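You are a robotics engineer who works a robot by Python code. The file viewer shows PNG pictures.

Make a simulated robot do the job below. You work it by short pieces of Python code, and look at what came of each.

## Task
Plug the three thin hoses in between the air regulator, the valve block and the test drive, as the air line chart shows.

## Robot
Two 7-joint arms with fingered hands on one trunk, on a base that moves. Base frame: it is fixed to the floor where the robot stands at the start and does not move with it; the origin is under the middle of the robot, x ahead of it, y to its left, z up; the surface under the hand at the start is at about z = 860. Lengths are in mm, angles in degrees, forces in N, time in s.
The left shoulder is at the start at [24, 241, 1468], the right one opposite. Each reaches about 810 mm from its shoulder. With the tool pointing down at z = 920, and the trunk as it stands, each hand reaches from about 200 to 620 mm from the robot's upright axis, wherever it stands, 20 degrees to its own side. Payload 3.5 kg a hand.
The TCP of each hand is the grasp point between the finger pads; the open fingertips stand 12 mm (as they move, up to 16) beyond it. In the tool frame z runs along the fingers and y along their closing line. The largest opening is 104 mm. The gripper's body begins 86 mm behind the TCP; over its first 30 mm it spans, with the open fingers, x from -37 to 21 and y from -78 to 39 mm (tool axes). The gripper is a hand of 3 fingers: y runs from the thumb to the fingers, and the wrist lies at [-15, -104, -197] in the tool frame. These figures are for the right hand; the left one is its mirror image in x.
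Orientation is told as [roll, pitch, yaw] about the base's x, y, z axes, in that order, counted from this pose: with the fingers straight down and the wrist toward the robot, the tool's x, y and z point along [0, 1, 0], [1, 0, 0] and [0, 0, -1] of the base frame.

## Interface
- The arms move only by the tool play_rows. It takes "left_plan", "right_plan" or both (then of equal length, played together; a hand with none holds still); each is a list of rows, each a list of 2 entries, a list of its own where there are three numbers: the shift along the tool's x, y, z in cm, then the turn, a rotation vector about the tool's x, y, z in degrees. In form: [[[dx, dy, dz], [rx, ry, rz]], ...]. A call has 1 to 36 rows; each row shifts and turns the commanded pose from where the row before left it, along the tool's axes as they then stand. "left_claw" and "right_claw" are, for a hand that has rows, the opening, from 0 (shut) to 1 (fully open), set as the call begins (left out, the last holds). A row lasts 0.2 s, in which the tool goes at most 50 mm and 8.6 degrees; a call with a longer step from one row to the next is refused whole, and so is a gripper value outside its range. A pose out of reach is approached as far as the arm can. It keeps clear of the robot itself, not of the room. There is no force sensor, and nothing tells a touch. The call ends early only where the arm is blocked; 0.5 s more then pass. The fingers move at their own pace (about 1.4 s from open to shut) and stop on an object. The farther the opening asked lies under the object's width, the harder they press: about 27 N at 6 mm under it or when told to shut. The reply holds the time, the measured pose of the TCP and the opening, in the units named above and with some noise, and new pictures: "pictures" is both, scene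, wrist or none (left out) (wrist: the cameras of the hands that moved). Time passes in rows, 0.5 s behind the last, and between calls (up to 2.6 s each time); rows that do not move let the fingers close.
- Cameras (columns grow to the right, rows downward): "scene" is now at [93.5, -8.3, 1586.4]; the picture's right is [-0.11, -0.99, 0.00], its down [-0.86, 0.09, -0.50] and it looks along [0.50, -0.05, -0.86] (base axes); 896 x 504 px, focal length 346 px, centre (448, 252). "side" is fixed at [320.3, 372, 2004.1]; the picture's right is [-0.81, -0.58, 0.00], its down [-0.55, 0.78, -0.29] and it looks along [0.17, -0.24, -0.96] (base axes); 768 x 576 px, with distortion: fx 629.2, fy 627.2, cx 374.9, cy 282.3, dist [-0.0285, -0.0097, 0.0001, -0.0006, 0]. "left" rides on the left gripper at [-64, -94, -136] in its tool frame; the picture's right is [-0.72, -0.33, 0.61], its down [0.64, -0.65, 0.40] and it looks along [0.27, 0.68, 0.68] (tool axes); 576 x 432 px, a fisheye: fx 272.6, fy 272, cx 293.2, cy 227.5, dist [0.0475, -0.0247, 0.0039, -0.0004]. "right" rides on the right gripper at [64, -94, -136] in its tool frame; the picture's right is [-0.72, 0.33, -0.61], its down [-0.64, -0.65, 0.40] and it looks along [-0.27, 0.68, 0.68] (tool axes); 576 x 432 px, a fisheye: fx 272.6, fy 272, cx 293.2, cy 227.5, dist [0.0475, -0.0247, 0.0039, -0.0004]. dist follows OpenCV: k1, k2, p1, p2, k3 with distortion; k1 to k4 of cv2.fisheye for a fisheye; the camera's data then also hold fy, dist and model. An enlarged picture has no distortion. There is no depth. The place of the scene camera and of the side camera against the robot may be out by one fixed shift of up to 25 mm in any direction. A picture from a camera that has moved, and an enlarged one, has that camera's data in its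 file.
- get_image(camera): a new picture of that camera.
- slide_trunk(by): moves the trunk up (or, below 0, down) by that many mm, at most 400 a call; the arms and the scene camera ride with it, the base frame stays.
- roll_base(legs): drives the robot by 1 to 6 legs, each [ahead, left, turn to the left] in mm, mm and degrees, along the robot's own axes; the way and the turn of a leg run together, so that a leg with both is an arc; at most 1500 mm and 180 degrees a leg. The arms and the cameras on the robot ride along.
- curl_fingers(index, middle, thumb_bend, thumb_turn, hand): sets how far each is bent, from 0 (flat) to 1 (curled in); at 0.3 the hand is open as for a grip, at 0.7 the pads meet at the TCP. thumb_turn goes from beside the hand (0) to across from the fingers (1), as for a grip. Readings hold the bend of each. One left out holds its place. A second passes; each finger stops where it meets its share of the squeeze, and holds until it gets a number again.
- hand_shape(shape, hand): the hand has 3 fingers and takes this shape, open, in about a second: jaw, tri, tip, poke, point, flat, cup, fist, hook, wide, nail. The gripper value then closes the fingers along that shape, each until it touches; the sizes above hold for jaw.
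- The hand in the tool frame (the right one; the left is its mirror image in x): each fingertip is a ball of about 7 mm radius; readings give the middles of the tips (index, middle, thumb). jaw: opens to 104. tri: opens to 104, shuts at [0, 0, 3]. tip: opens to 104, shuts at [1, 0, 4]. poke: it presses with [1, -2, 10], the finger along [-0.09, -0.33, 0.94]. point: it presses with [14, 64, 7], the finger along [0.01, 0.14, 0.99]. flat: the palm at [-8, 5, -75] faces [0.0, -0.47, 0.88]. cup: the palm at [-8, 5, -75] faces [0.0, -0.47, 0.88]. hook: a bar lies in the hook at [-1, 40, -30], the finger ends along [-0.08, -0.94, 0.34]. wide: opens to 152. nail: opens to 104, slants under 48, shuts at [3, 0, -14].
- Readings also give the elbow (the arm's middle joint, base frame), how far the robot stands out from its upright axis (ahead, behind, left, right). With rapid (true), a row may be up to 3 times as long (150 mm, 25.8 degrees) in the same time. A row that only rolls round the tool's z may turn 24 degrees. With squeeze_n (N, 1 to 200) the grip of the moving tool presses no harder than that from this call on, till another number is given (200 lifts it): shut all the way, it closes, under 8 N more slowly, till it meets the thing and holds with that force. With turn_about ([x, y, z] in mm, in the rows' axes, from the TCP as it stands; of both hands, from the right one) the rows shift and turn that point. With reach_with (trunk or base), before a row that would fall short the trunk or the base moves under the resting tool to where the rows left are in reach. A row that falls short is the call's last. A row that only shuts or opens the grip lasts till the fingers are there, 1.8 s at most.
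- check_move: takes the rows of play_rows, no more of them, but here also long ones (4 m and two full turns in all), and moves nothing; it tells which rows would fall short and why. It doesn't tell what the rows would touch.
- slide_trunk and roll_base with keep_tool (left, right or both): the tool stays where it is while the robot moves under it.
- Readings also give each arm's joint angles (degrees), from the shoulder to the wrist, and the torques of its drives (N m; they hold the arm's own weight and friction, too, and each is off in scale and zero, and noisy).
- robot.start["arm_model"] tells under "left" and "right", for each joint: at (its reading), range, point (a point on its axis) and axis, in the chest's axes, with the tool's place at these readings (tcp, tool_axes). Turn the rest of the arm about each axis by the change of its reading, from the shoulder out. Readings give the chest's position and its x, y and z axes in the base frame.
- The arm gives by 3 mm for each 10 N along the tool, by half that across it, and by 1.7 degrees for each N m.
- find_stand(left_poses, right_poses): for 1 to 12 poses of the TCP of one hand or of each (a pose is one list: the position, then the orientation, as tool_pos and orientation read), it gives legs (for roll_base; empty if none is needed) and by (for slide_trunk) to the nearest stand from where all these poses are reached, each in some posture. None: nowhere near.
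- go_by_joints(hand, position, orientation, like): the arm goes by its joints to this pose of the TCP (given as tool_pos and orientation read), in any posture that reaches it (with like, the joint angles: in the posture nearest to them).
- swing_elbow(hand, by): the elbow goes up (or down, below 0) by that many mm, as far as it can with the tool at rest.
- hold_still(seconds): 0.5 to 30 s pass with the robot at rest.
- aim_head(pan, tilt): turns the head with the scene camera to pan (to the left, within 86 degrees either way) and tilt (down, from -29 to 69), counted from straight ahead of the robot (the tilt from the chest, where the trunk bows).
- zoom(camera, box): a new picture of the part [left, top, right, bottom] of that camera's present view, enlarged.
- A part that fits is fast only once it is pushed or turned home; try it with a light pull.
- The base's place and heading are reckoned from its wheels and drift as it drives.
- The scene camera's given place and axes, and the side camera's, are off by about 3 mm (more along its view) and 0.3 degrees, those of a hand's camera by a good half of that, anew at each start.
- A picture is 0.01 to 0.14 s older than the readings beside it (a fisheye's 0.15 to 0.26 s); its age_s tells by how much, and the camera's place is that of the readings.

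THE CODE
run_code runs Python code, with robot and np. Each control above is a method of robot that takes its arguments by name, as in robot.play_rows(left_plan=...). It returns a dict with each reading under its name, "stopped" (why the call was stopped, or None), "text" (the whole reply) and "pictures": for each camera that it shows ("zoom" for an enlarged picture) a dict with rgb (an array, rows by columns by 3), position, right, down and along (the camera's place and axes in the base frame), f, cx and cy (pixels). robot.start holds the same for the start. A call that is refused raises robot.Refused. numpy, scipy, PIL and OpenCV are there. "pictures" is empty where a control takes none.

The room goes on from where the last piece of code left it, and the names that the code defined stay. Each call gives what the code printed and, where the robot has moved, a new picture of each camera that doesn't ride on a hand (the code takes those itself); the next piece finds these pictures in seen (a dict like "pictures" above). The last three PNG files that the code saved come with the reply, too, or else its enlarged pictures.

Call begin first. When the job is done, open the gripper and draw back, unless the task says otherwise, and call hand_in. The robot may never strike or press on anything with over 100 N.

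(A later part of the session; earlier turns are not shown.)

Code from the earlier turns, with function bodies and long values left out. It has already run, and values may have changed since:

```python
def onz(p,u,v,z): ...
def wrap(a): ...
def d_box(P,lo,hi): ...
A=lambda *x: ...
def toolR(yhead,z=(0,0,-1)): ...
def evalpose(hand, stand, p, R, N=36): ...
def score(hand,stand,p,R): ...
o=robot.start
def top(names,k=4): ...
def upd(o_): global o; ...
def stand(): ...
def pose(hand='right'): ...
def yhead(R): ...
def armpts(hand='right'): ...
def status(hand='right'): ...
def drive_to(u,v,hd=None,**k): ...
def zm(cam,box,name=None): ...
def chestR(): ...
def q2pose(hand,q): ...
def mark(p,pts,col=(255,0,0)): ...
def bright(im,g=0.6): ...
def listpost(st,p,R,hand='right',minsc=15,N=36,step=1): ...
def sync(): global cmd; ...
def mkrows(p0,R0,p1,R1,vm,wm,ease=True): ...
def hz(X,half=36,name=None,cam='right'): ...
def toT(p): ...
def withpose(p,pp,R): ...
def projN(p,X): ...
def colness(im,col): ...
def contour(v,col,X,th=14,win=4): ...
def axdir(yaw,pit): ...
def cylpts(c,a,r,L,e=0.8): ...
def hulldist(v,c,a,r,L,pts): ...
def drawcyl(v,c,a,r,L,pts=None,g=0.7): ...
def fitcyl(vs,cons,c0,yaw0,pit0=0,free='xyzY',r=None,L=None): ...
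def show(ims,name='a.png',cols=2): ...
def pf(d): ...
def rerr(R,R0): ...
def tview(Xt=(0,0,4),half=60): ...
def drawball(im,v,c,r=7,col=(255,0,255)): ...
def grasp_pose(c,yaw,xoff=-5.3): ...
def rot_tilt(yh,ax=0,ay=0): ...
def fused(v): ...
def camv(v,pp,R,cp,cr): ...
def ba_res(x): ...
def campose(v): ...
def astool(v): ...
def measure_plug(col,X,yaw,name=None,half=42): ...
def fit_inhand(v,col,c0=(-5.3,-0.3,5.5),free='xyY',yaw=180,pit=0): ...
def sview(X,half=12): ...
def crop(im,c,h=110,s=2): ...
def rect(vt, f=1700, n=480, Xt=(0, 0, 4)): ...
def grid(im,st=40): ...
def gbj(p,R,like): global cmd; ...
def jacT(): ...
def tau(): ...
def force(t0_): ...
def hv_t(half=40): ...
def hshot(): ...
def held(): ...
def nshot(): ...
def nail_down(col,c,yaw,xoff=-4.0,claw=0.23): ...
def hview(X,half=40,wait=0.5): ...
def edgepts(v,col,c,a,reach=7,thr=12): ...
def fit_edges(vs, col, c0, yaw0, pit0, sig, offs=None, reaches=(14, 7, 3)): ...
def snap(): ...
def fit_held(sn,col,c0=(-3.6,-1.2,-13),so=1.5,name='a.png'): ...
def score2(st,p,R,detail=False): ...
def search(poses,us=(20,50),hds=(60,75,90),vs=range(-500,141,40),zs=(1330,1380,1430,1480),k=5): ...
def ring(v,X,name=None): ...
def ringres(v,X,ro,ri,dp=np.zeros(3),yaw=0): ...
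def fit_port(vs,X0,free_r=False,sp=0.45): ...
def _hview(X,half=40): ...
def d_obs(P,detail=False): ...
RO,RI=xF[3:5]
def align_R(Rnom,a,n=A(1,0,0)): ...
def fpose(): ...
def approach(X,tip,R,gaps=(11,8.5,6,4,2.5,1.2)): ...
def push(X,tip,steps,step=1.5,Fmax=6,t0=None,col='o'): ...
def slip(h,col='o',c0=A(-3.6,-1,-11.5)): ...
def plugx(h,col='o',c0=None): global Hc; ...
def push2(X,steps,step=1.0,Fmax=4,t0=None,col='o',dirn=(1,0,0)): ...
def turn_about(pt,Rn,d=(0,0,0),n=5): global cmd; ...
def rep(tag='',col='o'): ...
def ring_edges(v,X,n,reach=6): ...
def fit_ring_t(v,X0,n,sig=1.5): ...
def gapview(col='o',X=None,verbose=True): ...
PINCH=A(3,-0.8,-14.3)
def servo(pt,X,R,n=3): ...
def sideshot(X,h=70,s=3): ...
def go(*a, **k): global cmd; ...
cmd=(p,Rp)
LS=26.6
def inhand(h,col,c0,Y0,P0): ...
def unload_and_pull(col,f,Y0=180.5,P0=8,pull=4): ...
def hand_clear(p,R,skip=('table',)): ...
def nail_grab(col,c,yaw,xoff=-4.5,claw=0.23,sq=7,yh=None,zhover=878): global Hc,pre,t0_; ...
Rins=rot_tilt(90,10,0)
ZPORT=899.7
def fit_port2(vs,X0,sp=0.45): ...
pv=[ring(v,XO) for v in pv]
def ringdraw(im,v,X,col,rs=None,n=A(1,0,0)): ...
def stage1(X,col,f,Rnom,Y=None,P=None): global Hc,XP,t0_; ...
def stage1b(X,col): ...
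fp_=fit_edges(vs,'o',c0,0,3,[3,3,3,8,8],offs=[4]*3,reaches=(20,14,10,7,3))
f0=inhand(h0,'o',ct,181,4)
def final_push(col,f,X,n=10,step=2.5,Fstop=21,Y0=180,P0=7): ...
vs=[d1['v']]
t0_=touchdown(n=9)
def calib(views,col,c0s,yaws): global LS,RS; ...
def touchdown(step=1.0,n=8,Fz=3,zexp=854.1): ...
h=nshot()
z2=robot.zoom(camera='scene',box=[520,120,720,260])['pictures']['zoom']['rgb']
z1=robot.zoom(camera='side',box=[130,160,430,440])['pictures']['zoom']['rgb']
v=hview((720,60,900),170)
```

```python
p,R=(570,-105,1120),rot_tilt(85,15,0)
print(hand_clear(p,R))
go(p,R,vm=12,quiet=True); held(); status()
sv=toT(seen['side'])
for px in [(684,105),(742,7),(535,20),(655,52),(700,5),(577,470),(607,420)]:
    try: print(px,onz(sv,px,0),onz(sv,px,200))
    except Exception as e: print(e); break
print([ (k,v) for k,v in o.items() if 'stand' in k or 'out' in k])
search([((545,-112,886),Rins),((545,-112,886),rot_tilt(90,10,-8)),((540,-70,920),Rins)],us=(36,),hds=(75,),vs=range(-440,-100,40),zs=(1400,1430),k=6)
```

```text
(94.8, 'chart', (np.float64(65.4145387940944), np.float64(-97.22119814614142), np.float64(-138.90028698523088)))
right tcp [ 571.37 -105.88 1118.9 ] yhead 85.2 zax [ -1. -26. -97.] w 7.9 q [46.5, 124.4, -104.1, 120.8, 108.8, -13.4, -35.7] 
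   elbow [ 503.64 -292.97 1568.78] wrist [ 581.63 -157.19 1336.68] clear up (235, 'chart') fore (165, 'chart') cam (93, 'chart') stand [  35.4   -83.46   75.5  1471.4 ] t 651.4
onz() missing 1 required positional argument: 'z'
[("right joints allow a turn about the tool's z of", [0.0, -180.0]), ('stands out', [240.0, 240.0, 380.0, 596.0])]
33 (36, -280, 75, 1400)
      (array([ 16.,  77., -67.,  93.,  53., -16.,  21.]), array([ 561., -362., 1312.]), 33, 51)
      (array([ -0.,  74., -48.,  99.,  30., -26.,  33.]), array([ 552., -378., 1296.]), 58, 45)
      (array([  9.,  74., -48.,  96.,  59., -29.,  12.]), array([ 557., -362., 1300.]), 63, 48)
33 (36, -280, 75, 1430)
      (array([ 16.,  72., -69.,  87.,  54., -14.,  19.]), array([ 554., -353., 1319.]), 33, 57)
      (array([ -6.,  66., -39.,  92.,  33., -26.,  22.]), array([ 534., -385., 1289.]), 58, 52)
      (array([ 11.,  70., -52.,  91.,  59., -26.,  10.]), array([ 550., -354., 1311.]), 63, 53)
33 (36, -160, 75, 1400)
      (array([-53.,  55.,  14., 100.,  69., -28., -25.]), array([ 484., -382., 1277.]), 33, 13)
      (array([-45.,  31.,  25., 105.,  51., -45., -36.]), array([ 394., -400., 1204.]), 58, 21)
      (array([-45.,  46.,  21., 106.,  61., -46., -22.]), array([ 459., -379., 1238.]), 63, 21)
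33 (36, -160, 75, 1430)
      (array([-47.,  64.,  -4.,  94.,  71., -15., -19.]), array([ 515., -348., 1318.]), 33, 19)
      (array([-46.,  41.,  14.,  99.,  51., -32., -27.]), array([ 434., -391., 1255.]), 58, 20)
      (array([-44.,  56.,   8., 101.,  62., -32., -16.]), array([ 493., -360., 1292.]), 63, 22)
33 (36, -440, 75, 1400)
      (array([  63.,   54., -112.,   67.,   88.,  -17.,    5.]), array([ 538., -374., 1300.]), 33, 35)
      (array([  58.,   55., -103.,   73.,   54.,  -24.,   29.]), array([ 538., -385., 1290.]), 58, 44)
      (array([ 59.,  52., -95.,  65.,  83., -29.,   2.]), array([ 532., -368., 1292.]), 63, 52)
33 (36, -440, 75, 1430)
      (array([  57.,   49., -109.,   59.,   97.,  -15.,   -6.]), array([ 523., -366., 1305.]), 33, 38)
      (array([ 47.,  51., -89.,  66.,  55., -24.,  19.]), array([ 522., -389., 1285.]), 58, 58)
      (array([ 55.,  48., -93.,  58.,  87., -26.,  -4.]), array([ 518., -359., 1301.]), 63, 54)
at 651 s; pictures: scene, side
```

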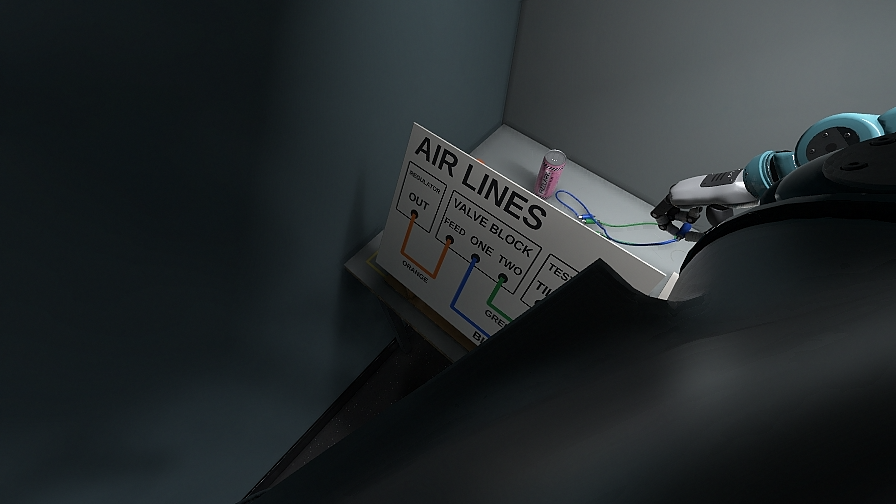

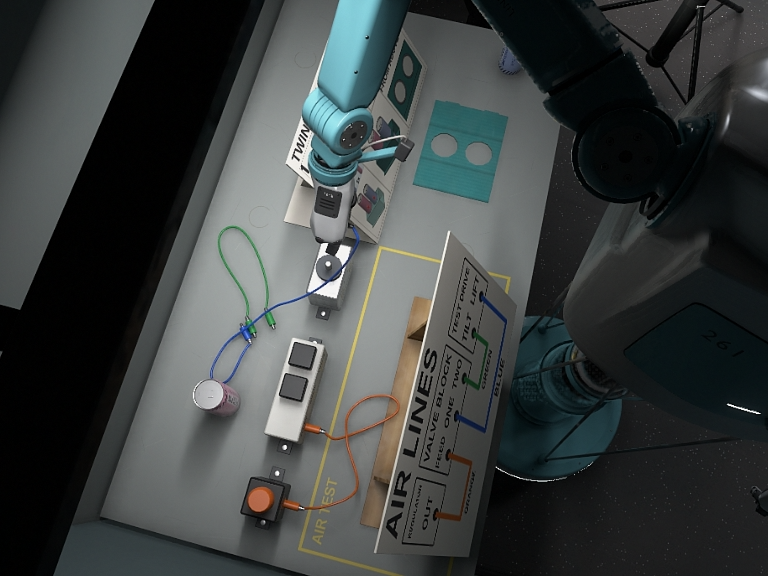

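```python
for px in [(684,105),(742,7),(535,20),(655,52),(700,5),(577,470),(607,420)]:
    print(px,onz(sv,px[0],px[1],0),onz(sv,px[0],px[1],200))
print(o['text'][-900:])
```

```text
(684, 105) [ -355.54 -1303.26     0.  ] [ -276.8  -1150.23   200.  ]
(742, 7) [ -540.28 -1813.06     0.  ] [ -443.1  -1609.15   200.  ]
(535, 20) [  243.18 -1537.11     0.  ] [  262.18 -1360.74   200.  ]
(655, 52) [ -225.16 -1508.94    -0.  ] [ -159.42 -1335.38   200.  ]
(700, 5) [ -375.75 -1777.21     0.  ] [ -294.99 -1576.88   200.  ]
(577, 470) [-166.85   73.86    0.  ] [-106.93   89.47  200.  ]
(607, 420) [-234.91  -98.86    0.  ] [-168.2   -66.02  200.  ]
0, 15.9, -3.2, 100.6, 2.0, -69.7, 4.3]
left_joint torques: [-1.37, 2.94, 1.53, 2.82, -0.11, -0.02, -0.02]
left_elbow: [-241.1, -225.4, 1217.1]
right_tool_pos: [570.8, 108.9, 1118.9]
right_orientation: [-0.4, 14.9, 106.5]
right_gripper_width: 7.9
right_shape: nail
right_bend: [0.75, 1.0, 0.5, 1.0]
right_fingertips: [[3.1, 10.3, -13.5], [-9.5, -2.2, -58.8], [1.6, -12.9, -14.8]]
right_joint angles: [46.5, 124.4, -104.1, 120.8, 108.8, -13.4, -35.7]
right_joint torques: [-0.75, 8.87, 3.35, -0.24, 0.21, 0.16, -0.02]
right_elbow: [574.0, -92.5, 1568.6]
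right joints allow a turn about the tool's z of: [0.0, -180.0]
trunk travel left (down, up): [-566.0, 188.0]
robot x, y, heading: [63.3, -64.9, 96.8]
stands out: [240.0, 240.0, 380.0, 596.0]
chest position: [63.3, -60.8, 1471.4]
chest axes: [[-0.1207, 0.9926, -0.0097], [-0.9927, -0.1207, 0.0], [-0.0011, 0.0096, 1.0]]
head pan, tilt: [-34.9, 60.0]
at 651 s; pictures: none, as the robot has not moved
```

```python
go((560,-30,1080),rot_tilt(88,15,0),vm=12,quiet=True); held(); status()
drive_to(36,-300,keep_tool='right'); sync(); held(); status()
upd(robot.slide_trunk(by=1415-stand()[3])); sync(); held(); status()
go((535,-10,960),Rins,vm=10,quiet=True); held(); status()
```

```text
right tcp [ 560.04  -31.16 1079.4 ] yhead 88.0 zax [ -0. -25. -97.] w 7.9 q [35.2, 109.0, -91.9, 117.9, 67.5, -11.9, 11.4] 
   elbow [ 549.07 -233.76 1530.81] wrist [ 572.49  -82.94 1296.09] clear up (229, 'chart') fore (128, 'chart') cam (55, 'chart') stand [  35.4   -83.46   75.5  1473.  ] t 653.8
right tcp [ 561.62  -27.92 1079.7 ] yhead 87.8 zax [ -0. -25. -97.] w 7.6 q [46.3, 77.0, -71.7, 96.5, 72.2, -44.4, 10.9] 
   elbow [ 570.99 -334.21 1413.6 ] wrist [ 572.59  -79.99 1296.32] clear up (252, 'twinB') fore (128, 'chart') cam (56, 'chart') stand [  36.35 -295.49   75.3  1473.1 ] t 658.7
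right tcp [ 561.78  -31.09 1021.2 ] yhead 87.7 zax [ -0. -25. -97.] w 7.6 q [27.6, 75.3, -48.4, 97.6, 69.2, -49.3, 9.0] 
   elbow [ 567.59 -344.37 1336.81] wrist [ 572.95  -81.66 1240.19] clear up (183, 'twinB') fore (110, 'chart') cam (61, 'chart') stand [  36.37 -295.71   75.3  1415.8 ] t 660.0
right tcp [534.62  -8.26 959.2 ] yhead 90.2 zax [  0. -17. -98.] w 7.6 q [24.0, 66.9, -50.5, 91.8, 61.4, -40.0, 9.1] 
   elbow [ 553.33 -329.94 1294.6 ] wrist [ 550.84  -77.45 1173.66] clear up (155, 'twinB') fore (89, 'chart') cam (70, 'rib') stand [  36.4  -295.62   75.3  1415.7 ] t 662.2
at 662 s; pictures: scene, side
```

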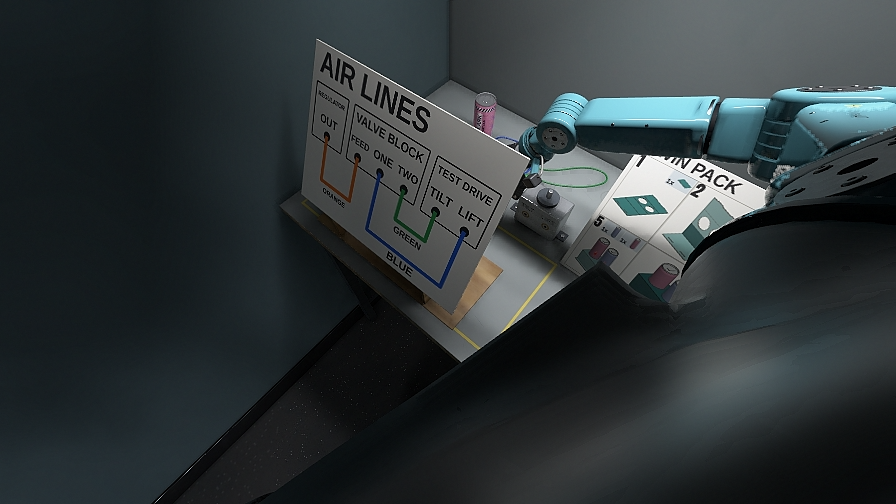

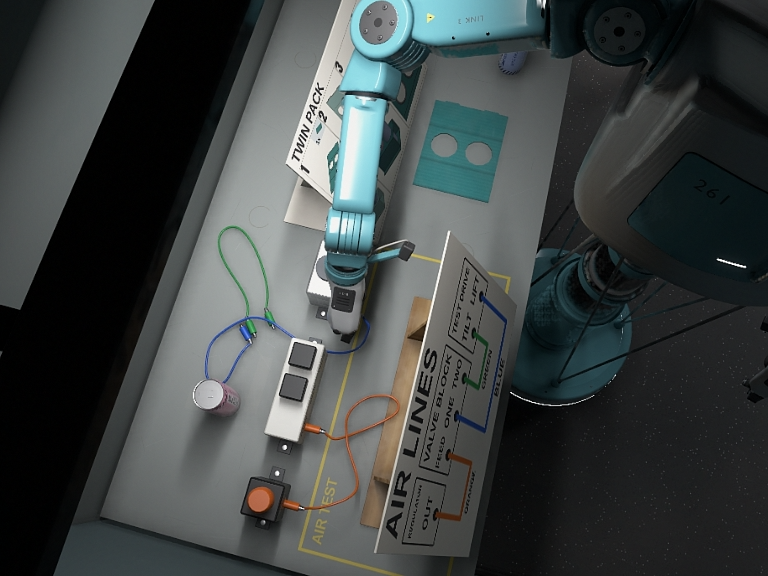

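```python
XL=A(568.5,-112,ZPORT)
go((530,-40,930),Rins,vm=10,quiet=True); held()
go((532,-68,918),Rins,vm=8,quiet=True); held(); status()
v=hview((568.5,-90,905),90); v2=hview(XL,40)
show([bright(v['rgb'],0.7),bright(v2['rgb'],0.7)])
```

```text
right tcp [531.13 -66.48 918.3 ] yhead 90.2 zax [  0. -17. -98.] w 7.6 q [13.5, 70.5, -51.8, 93.6, 55.9, -28.9, 14.2] 
   elbow [ 554.16 -358.22 1300.01] wrist [ 547.42 -135.22 1130.87] clear up (159, 'twinB') fore (80, 'twinF') cam (75, 'prop') stand [  36.4  -295.62   75.3  1415.7 ] t 665.1
at 666 s; pictures: scene, side, a.png
```

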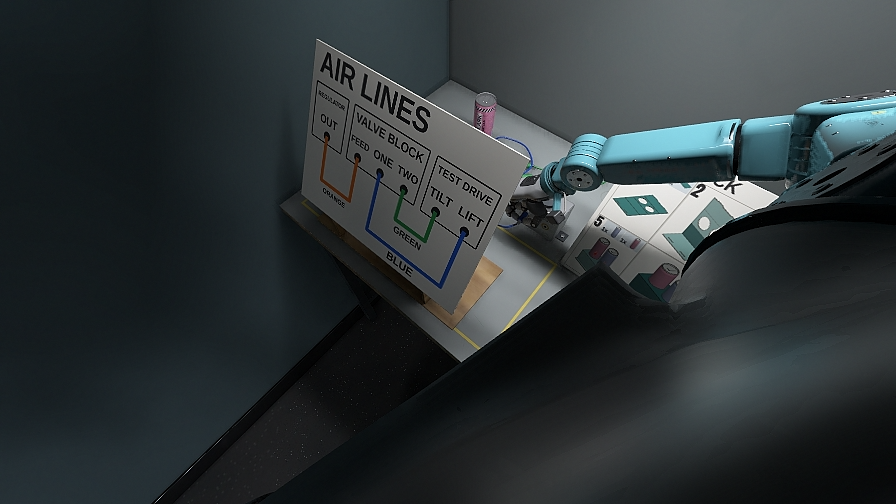

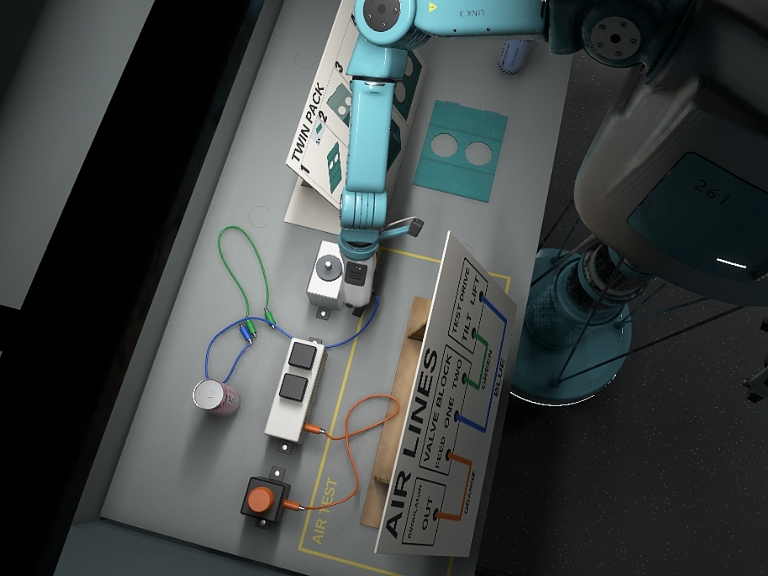

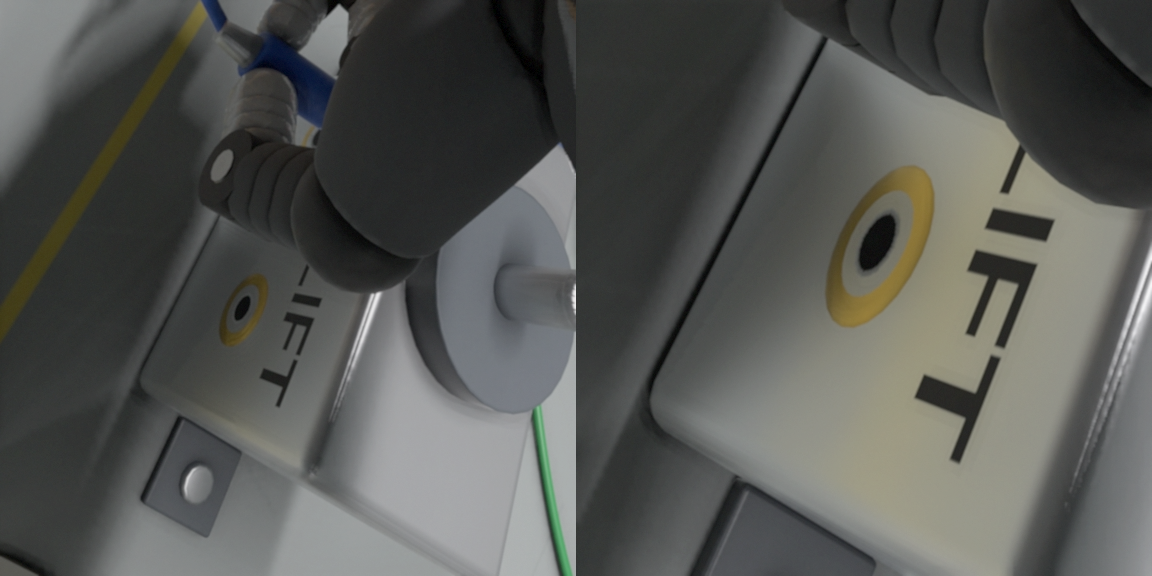

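```python
def find_port(X,R,offs=((-37,45,18),(-37,40,-2),(-48,38,25))):
    pv=[]
    for d in offs:
        go(X+A(*d),R,vm=8,quiet=True); pv.append(ring(hview(X,40),X))
    X2,ims=fit_port2(pv,X); return X2,ims
XL=A(568.5,-104,ZPORT)
XL,ims=find_port(XL,Rins); held()
go((530,XL[1],890),Rins,vm=8,quiet=True); held(); upd(robot.hold_still(seconds=0.5))
fb=fit_edges([dict(nshot())],'b',A(-4.0,-1.3,-12.8),180,-1,[2,0.5,0.5,1,6])
show(ims+fb['ims'],cols=4); status(); print(o['right_fingertips'])
```

```text
port [ 569.21 -109.15  899.26] r [9.07 6.21] dp [-0.38  0.52 -0.14  0.12  0.35  0.47  0.26 -0.87  0.24]
c [ -4.64  -1.27 -12.31] Y 179.8 P -5.5 tip [-26.83  -1.19 -14.45] sd [0.15 0.24 0.31 0.82 1.17] n [144] med [0.42]
right tcp [ 530.27 -108.32  889.4 ] yhead 90.2 zax [  0. -17. -98.] w 7.6 q [5.9, 71.6, -51.8, 93.2, 49.9, -21.5, 18.9] 
   elbow [ 552.33 -374.35 1300.6 ] wrist [ 545.25 -176.23 1102.92] clear up (161, 'twinB') fore (59, 'twinF') cam (82, 'prop') stand [  36.4  -295.62   75.3  1415.7 ] t 673.6
[[3.1, 10.3, -13.5], [-9.5, -2.2, -58.8], [1.7, -13.5, -15.1]]
at 674 s; pictures: scene, side, a.png
```

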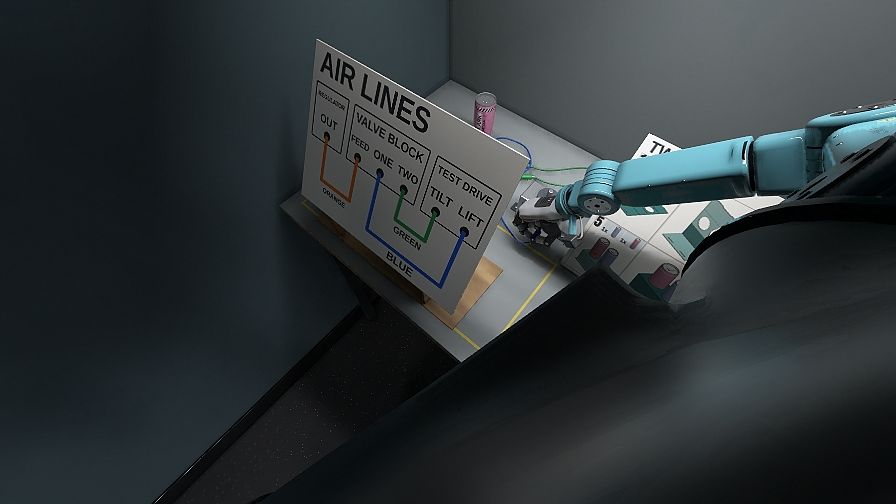

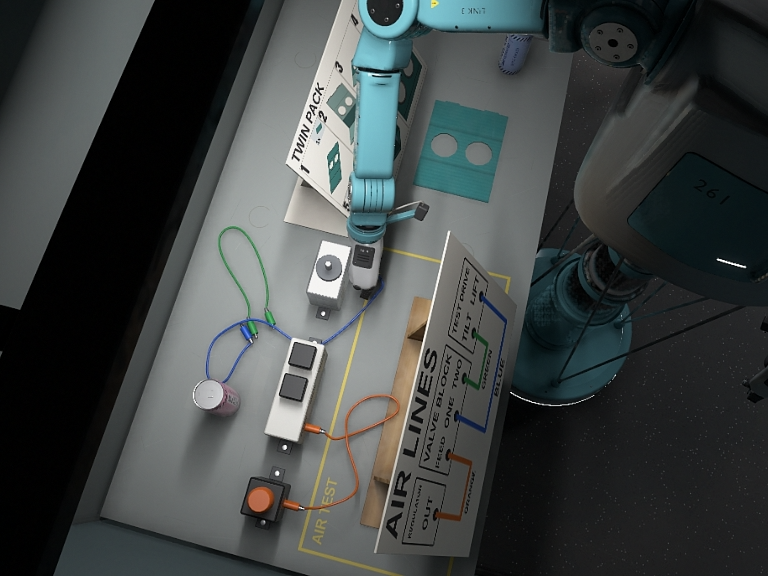

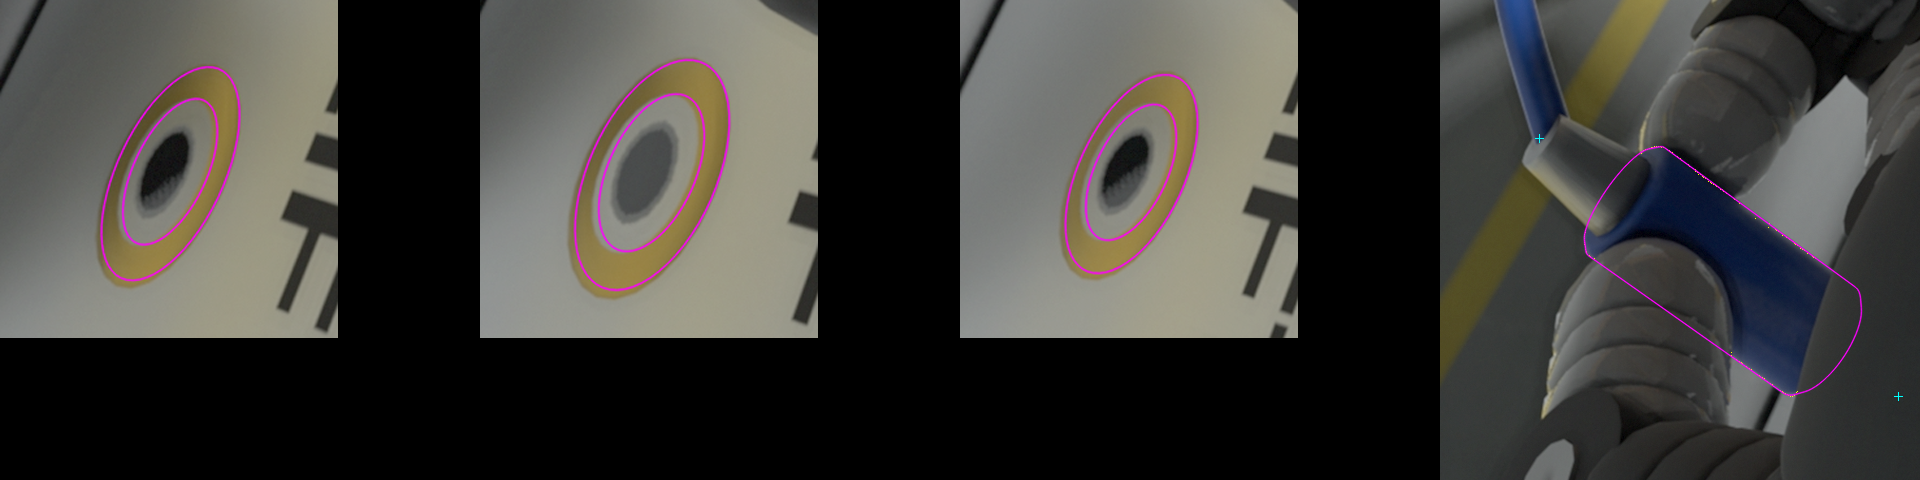

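```python
print(RO,RI)
def find_port(X,R,offs=((-37,45,18),(-37,40,-2),(-48,38,25))):
    global pv
    pv=[]
    for d in offs:
        go(X+A(*d),R,vm=8,quiet=True); pv.append(ring(hview(X,40),X))
    return fit_port2(pv,X)
_,ims=find_port(XL,Rins,offs=((-37,45,18),(-37,40,-4),(-60,38,10),(-40,55,45)))
show(ims,cols=4)
```

```text
9.244282463772743 6.205365079273483
port [ 568.69 -110.07  899.7 ] r [9.25 6.22] dp [-0.12  0.64 -0.01 -0.05 -0.02 -0.04  0.51 -0.84  0.21 -0.35  0.22 -0.15]
at 682 s; pictures: scene, side, a.png
```

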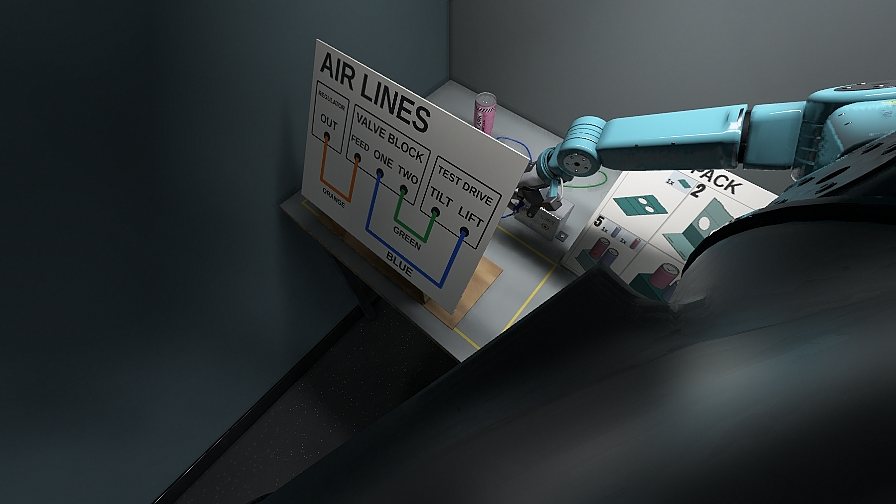

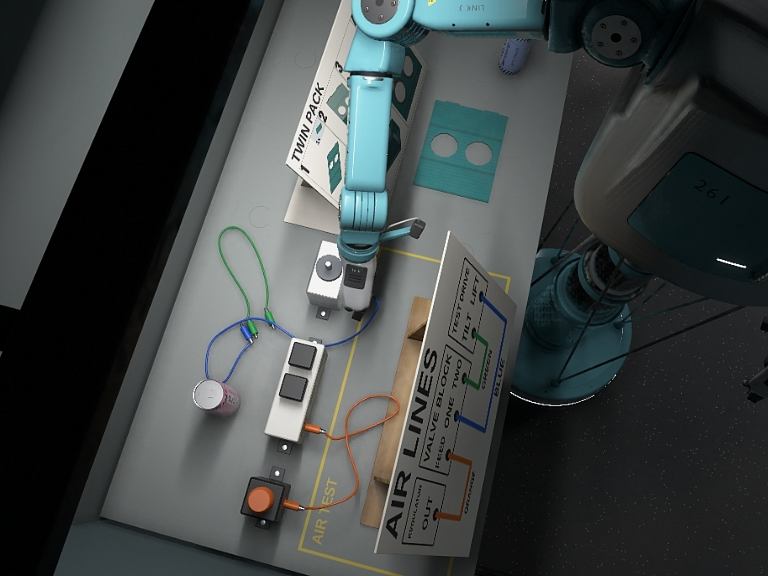

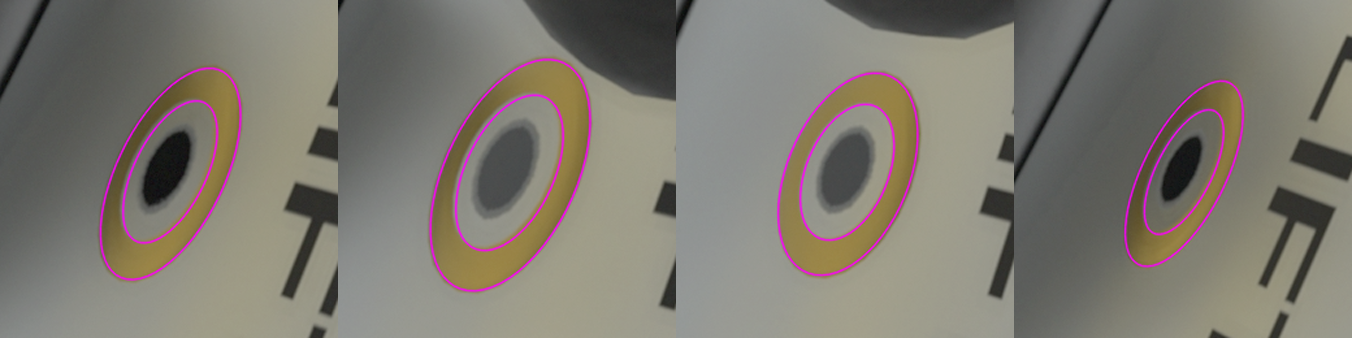

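```python
XL=A(568.7,-110.0,899.7)
go((530,XL[1],890),Rins,vm=8,quiet=True); held(); upd(robot.hold_still(seconds=0.5))
fb=fit_edges([dict(nshot())],'b',A(-4.4,-1.3,-12.6),180,-3,[2,0.5,0.5,1,2.5])
out=stage1(XL,'b',fb,Rins); status()
show([out[0]['rgb'],out[-1]['rgb']])
```

```text
c [ -4.23  -1.66 -11.98] Y 180.4 P -3.0 tip [-26.5   -1.81 -13.17] sd [0.16 0.25 0.33 0.79 1.07] n [153] med [0.46]
gap 9 tip err [-2.25  0.85 -0.39] bias [-2.25  0.85 -0.39]
gap 7 tip err [ 1.15 -0.7  -0.17] bias [-1.67  0.5  -0.48]
gap 5 tip err [1.58 0.74 0.49] bias [-1.03  0.79 -0.28]
gap 3.5 tip err [-0.7   0.96  0.29] bias [-1.31  1.18 -0.17]
gap 2.2 tip err [ 0.27 -0.62  0.06] bias [-1.21  0.93 -0.14]
cmd 0.6 tip [-0.47  0.41 -0.75] F [-0.24 -0.87  1.86] slide -4.45 Y 178.2 P -4.9 w 6.8
cmd 1.7 tip [1.2  1.09 0.01] F [-1.52 -0.27  0.84] slide -4.27 Y 178.4 P -5.1 w 6.8
cmd 2.7 tip [ 1.08  0.64 -0.02] F [-2.75  0.62 -0.67] slide -3.99 Y 178.3 P -4.9 w 6.8
cmd 3.7 tip [ 1.26  0.31 -0.06] F [-3.66  0.31  0.38] slide -3.72 Y 177.7 P -5.0 w 6.8
right tcp [ 543.27 -110.49  888.6 ] yhead 90.5 zax [ -5. -17. -98.] w 6.8 q [10.5, 72.5, -57.1, 87.8, 71.8, -17.5, 0.3] 
   elbow [ 554.85 -368.43 1305.86] wrist [ 570.68 -179.82 1099.58] clear up (164, 'twinB') fore (35, 'twinF') cam (97, 'prop') stand [  36.4  -295.62   75.3  1415.7 ] t 695.7
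at 696 s; pictures: scene, side, a.png
```

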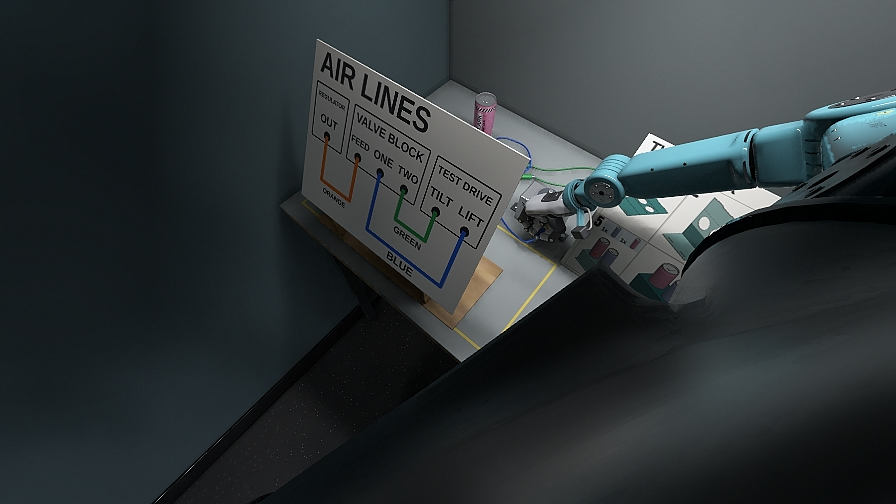

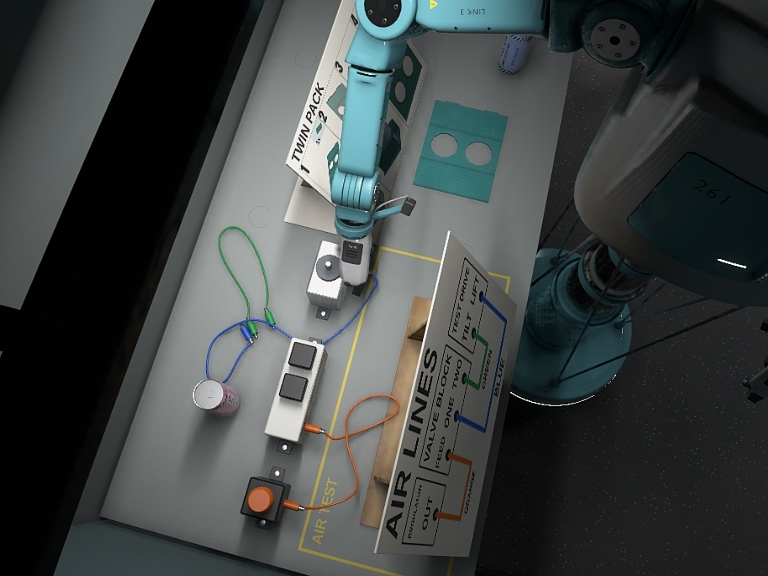

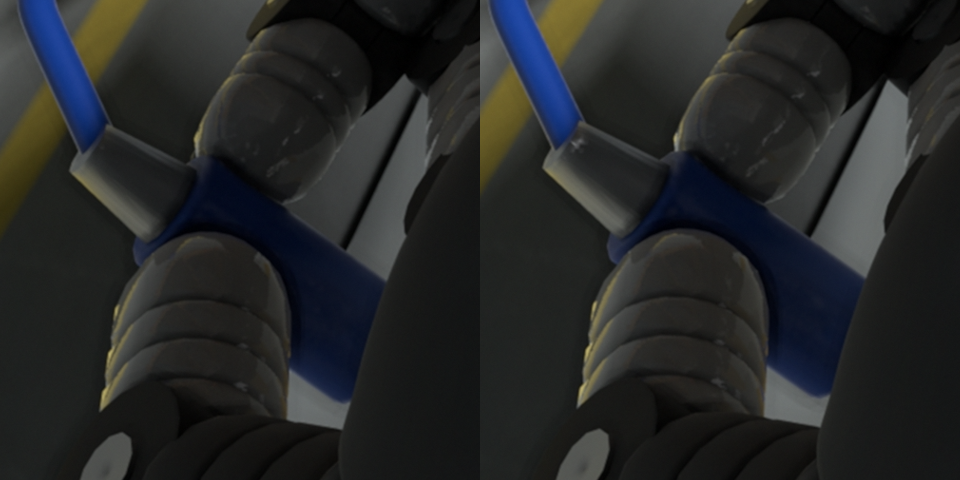

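```python
go(claw=0.0,squeeze_n=12,hold=3,quiet=True); print('w',o['right_gripper_width'])
out=[]
def step(d,col,X):
    go(d=d,vm=3,quiet=True,lim=25); p,Rm=fpose(); F=force(t0_); h=nshot(); f=plugx(h,col); out.append(f['ims'][0])
    print('tip',p+Rm@f['tip']-X,'F',F,'c',f['c'],'Y %.1f P %.1f'%(f['Y'],f['P']),'w',o['right_gripper_width']); return f
for k in range(2): f=step((1.5,0,0),'b',XL)
show(out)
```

```text
w 6.3
tip [ 2.52  0.2  -0.23] F [-4.06  0.17 -0.49] c [ -3.6   -2.07 -11.38] Y 178.4 P -4.4 w 6.2
tip [ 3.09  0.1  -0.75] F [-6.93  0.83 -0.54] c [ -3.45  -1.96 -11.41] Y 177.4 P -4.7 w 6.2
at 699 s; pictures: scene, side, a.png
```

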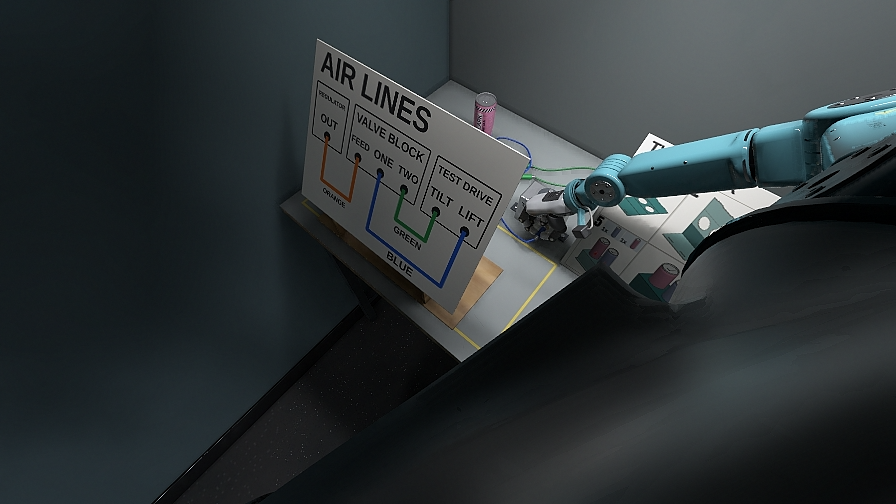

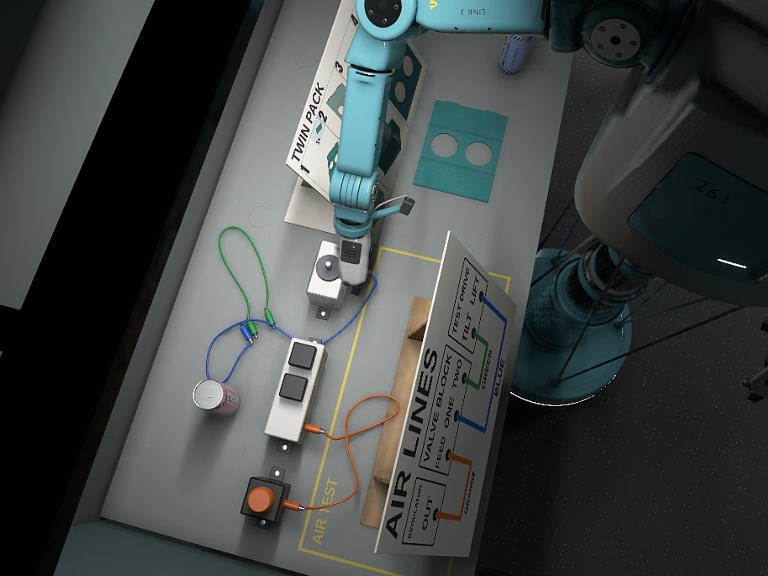

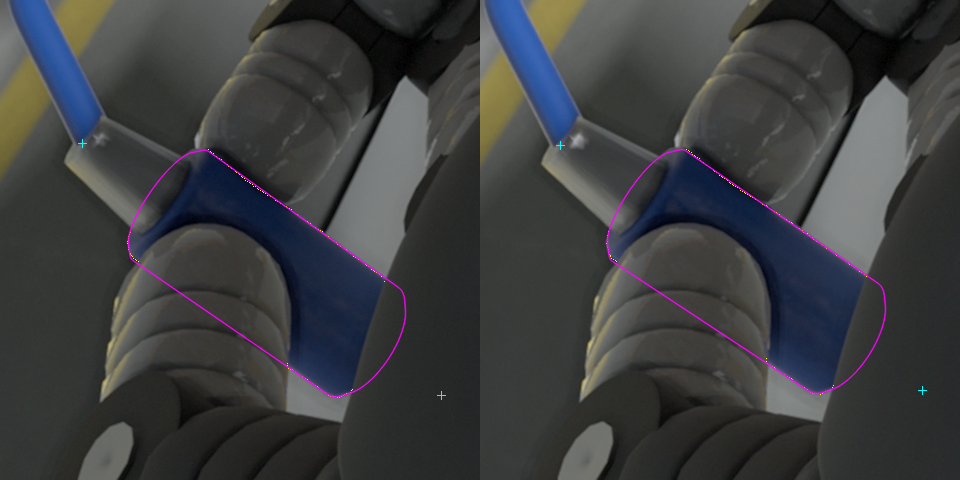

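```python
for k in range(4):
    f=step((1.7,0,0),'b',XL)
    if force(t0_)[0]<-10.3 or o['right_gripper_width']<4.5: break
def relax_check(col,X):
    for k in range(7):
        F=force(t0_)
        if F[0]>-1.2: break
        go(d=(-min(3,max(1,-F[0]/1.8)),0,0),vm=3,quiet=True,lim=25,hold=1)
    print('relaxed'); step((0,0,0),col,X); print('pull'); f=step((-1.3,0,0),col,X); go(d=(1.2,0,0),vm=3,quiet=True,lim=25,hold=1); return f
f=relax_check('b',XL)
show(out[-3:],cols=3)
```

```text
tip [ 3.63  0.15 -0.92] F [-8.66  0.15  0.45] c [ -2.91  -1.97 -11.25] Y 178.0 P -3.3 w 6.2
tip [6.04 0.83 0.12] F [-11.12   1.16  -0.68] c [ -4.54  -1.88 -11.4 ] Y 178.6 P -5.2 w 6.2
relaxed
tip [7.37 0.63 1.38] F [2.03 0.28 0.4 ] c [ -5.99  -1.75 -11.47] Y 177.1 P -6.0 w 5.8
pull
tip [7.27 0.73 1.38] F [ 2.64 -0.86  1.87] c [ -6.41  -1.7  -11.52] Y 176.7 P -6.2 w 5.8
at 705 s; pictures: scene, side, a.png
```

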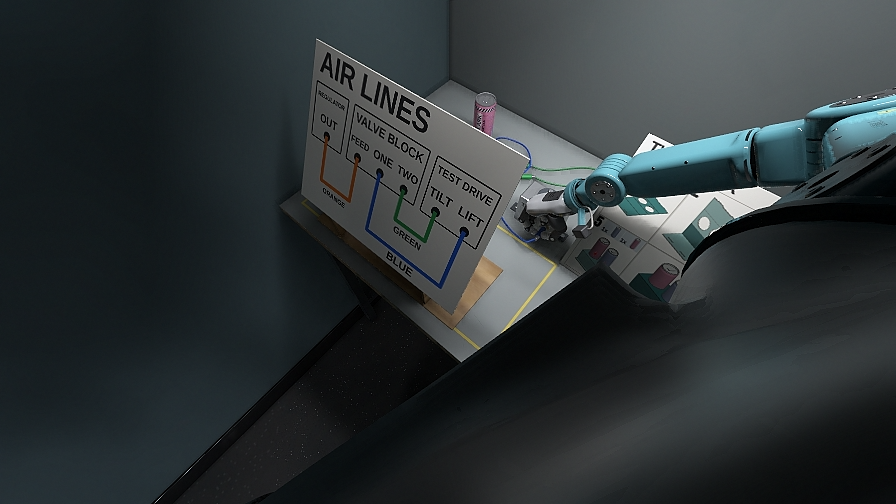

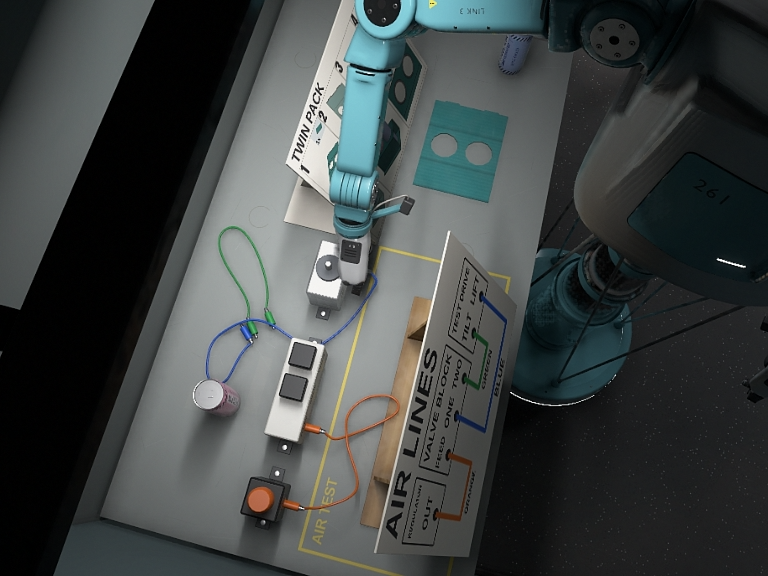

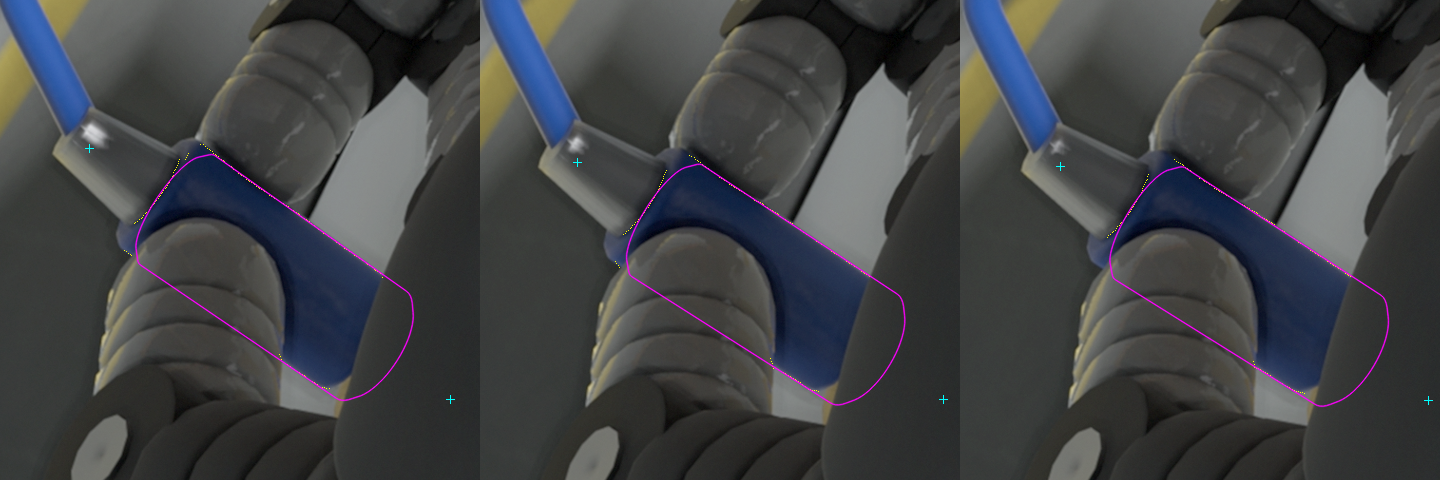

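```python
def release_look(col,X,R=None):
    global vs,fp_
    R=Rins if R is None else R
    go(claw=0.22,hold=5,quiet=True); h=nshot()
    go(d=(-4,0,33),vm=6,quiet=True)
    c0=X-A(17.3,0,0.7)
    go(X+A(-27,-20,19),R,vm=8,quiet=True); vs=[hview(c0,40)]
    go(X+A(-24,-22,27),R,vm=8,quiet=True); vs.append(hview(c0,40))
    fp_=fit_edges(vs,col,c0,0,2,[1,0.7,0.7,2.5,2.5],offs=[8]*2,reaches=(10,7,3))
    print(fp_['c']-X, fp_['tip']-X, fp_['off']); show([h['rgb']]+fp_['ims'],cols=3)
release_look('b',XL); status()
```

```text
c [ 550.69 -110.34  898.19] Y 2.5 P 4.6 tip [ 572.9  -109.36  899.96] sd [0.53 0.4  0.43 0.62 1.3 ] n [254, 288] med [0.3, 0.25]
[-18.01  -0.34  -1.51] [4.2  0.64 0.26] [[-7.63  2.49]
 [-3.54  2.06]]
right tcp [ 544.31 -131.5   926.8 ] yhead 89.9 zax [ -0. -18. -98.] w 23.9 q [3.8, 81.7, -52.8, 99.9, 53.1, -17.6, 21.9] 
   elbow [ 566.68 -384.79 1348.76] wrist [ 562.01 -198.9  1139.45] clear up (194, 'twinB') fore (61, 'twinF') cam (122, 'prop') stand [  36.4  -295.62   75.3  1414.4 ] t 711.7
at 712 s; pictures: scene, side, a.png
```

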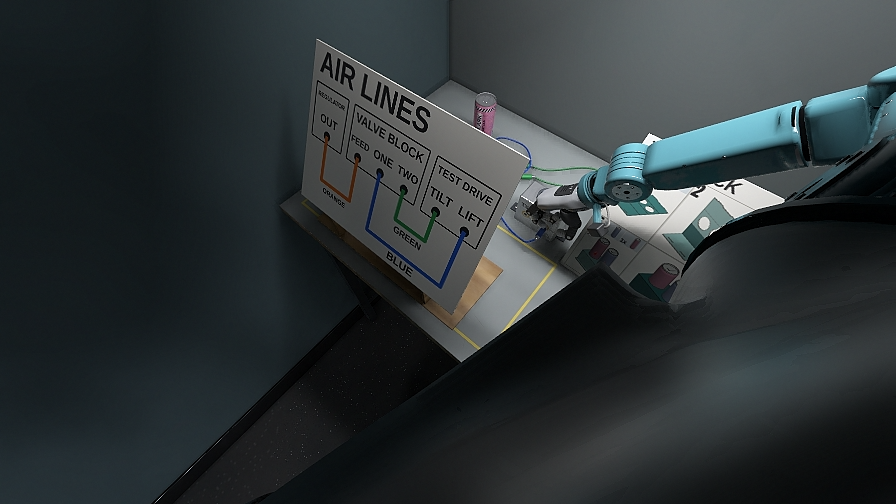

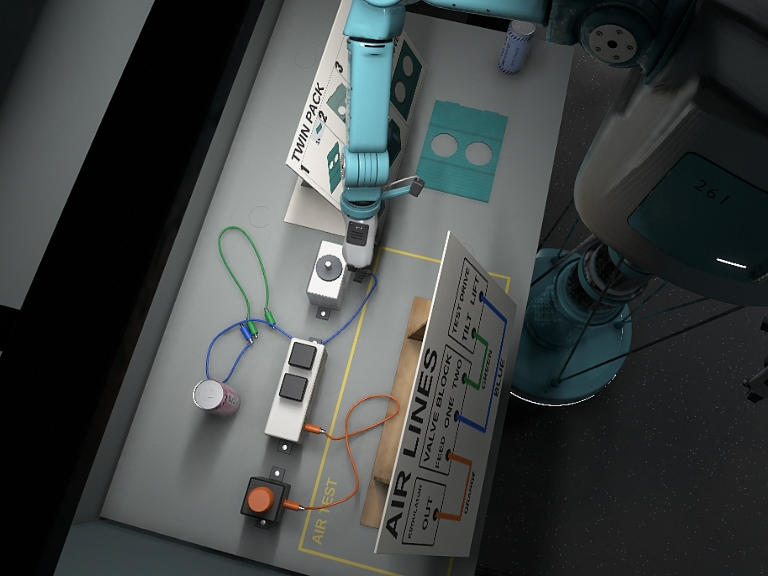

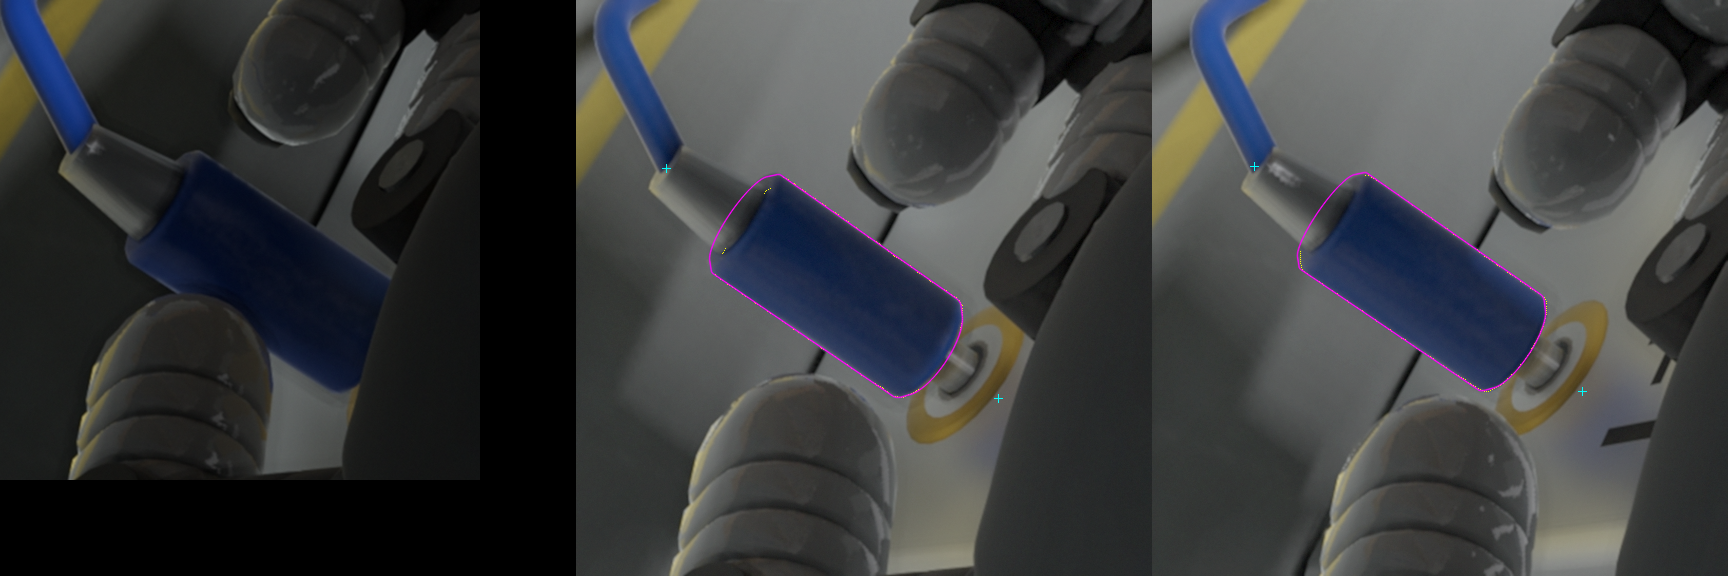

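```python
def regrip_pos(col,X,cP,aP,Rp):
    global t0_,f0
    Xc=cP-aP*(LS/2-3.8)
    go(d=(0,0,max(0,928-cmd[0][2])),vm=10,quiet=True)
    go(Xc-Rp@PINCH+A(0,0,42),Rp,vm=10,wm=4,quiet=True)
    e=servo(PINCH,Xc,Rp); print('err',e); t0_=tau()
    h0=nshot(); p,Rm=fpose(); ct=Rm.T@(cP-p); at=Rm.T@aP; print('expected in hand',ct,at)
    f0=inhand(h0,col,ct,np.degrees(np.arctan2(at[1],at[0]))%360,np.degrees(np.arcsin(at[2]))); rear=f0['c']-f0['a']*(LS/2-3.8); print(f0['c'],f0['Y'],f0['P'],'rear',rear,'world corr',Rm@(rear-PINCH))
    show(f0['ims']); status(); return Rm@(rear-PINCH)
Rp=rot_tilt(90,10,-8)
cor=regrip_pos('b',XL,XL+A(-18.3,-0.6,-1.4),axdir(2.5,4.5),Rp)
```

```text
err [ 0.02 -0.26 -0.21]
expected in hand [ -6.58  -0.32 -14.  ] [-1.    0.03  0.06]
[ -6.37  -0.24 -13.62] 178.3457932569453 3.2938833258495133 rear [  3.11  -0.52 -14.16] world corr [-0.09  0.25 -0.2 ]
right tcp [ 546.01 -112.85  884.5 ] yhead 89.9 zax [ 14. -18. -97.] w 24.0 q [2.4, 70.5, -48.9, 94.7, 30.6, -25.6, 31.1] 
   elbow [ 549.46 -379.26 1293.41] wrist [ 534.2  -180.66 1096.66] clear up (157, 'twinB') fore (65, 'twinF') cam (79, 'prop') stand [  36.4  -295.62   75.3  1414.4 ] t 717.8
at 718 s; pictures: scene, side, a.png
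```

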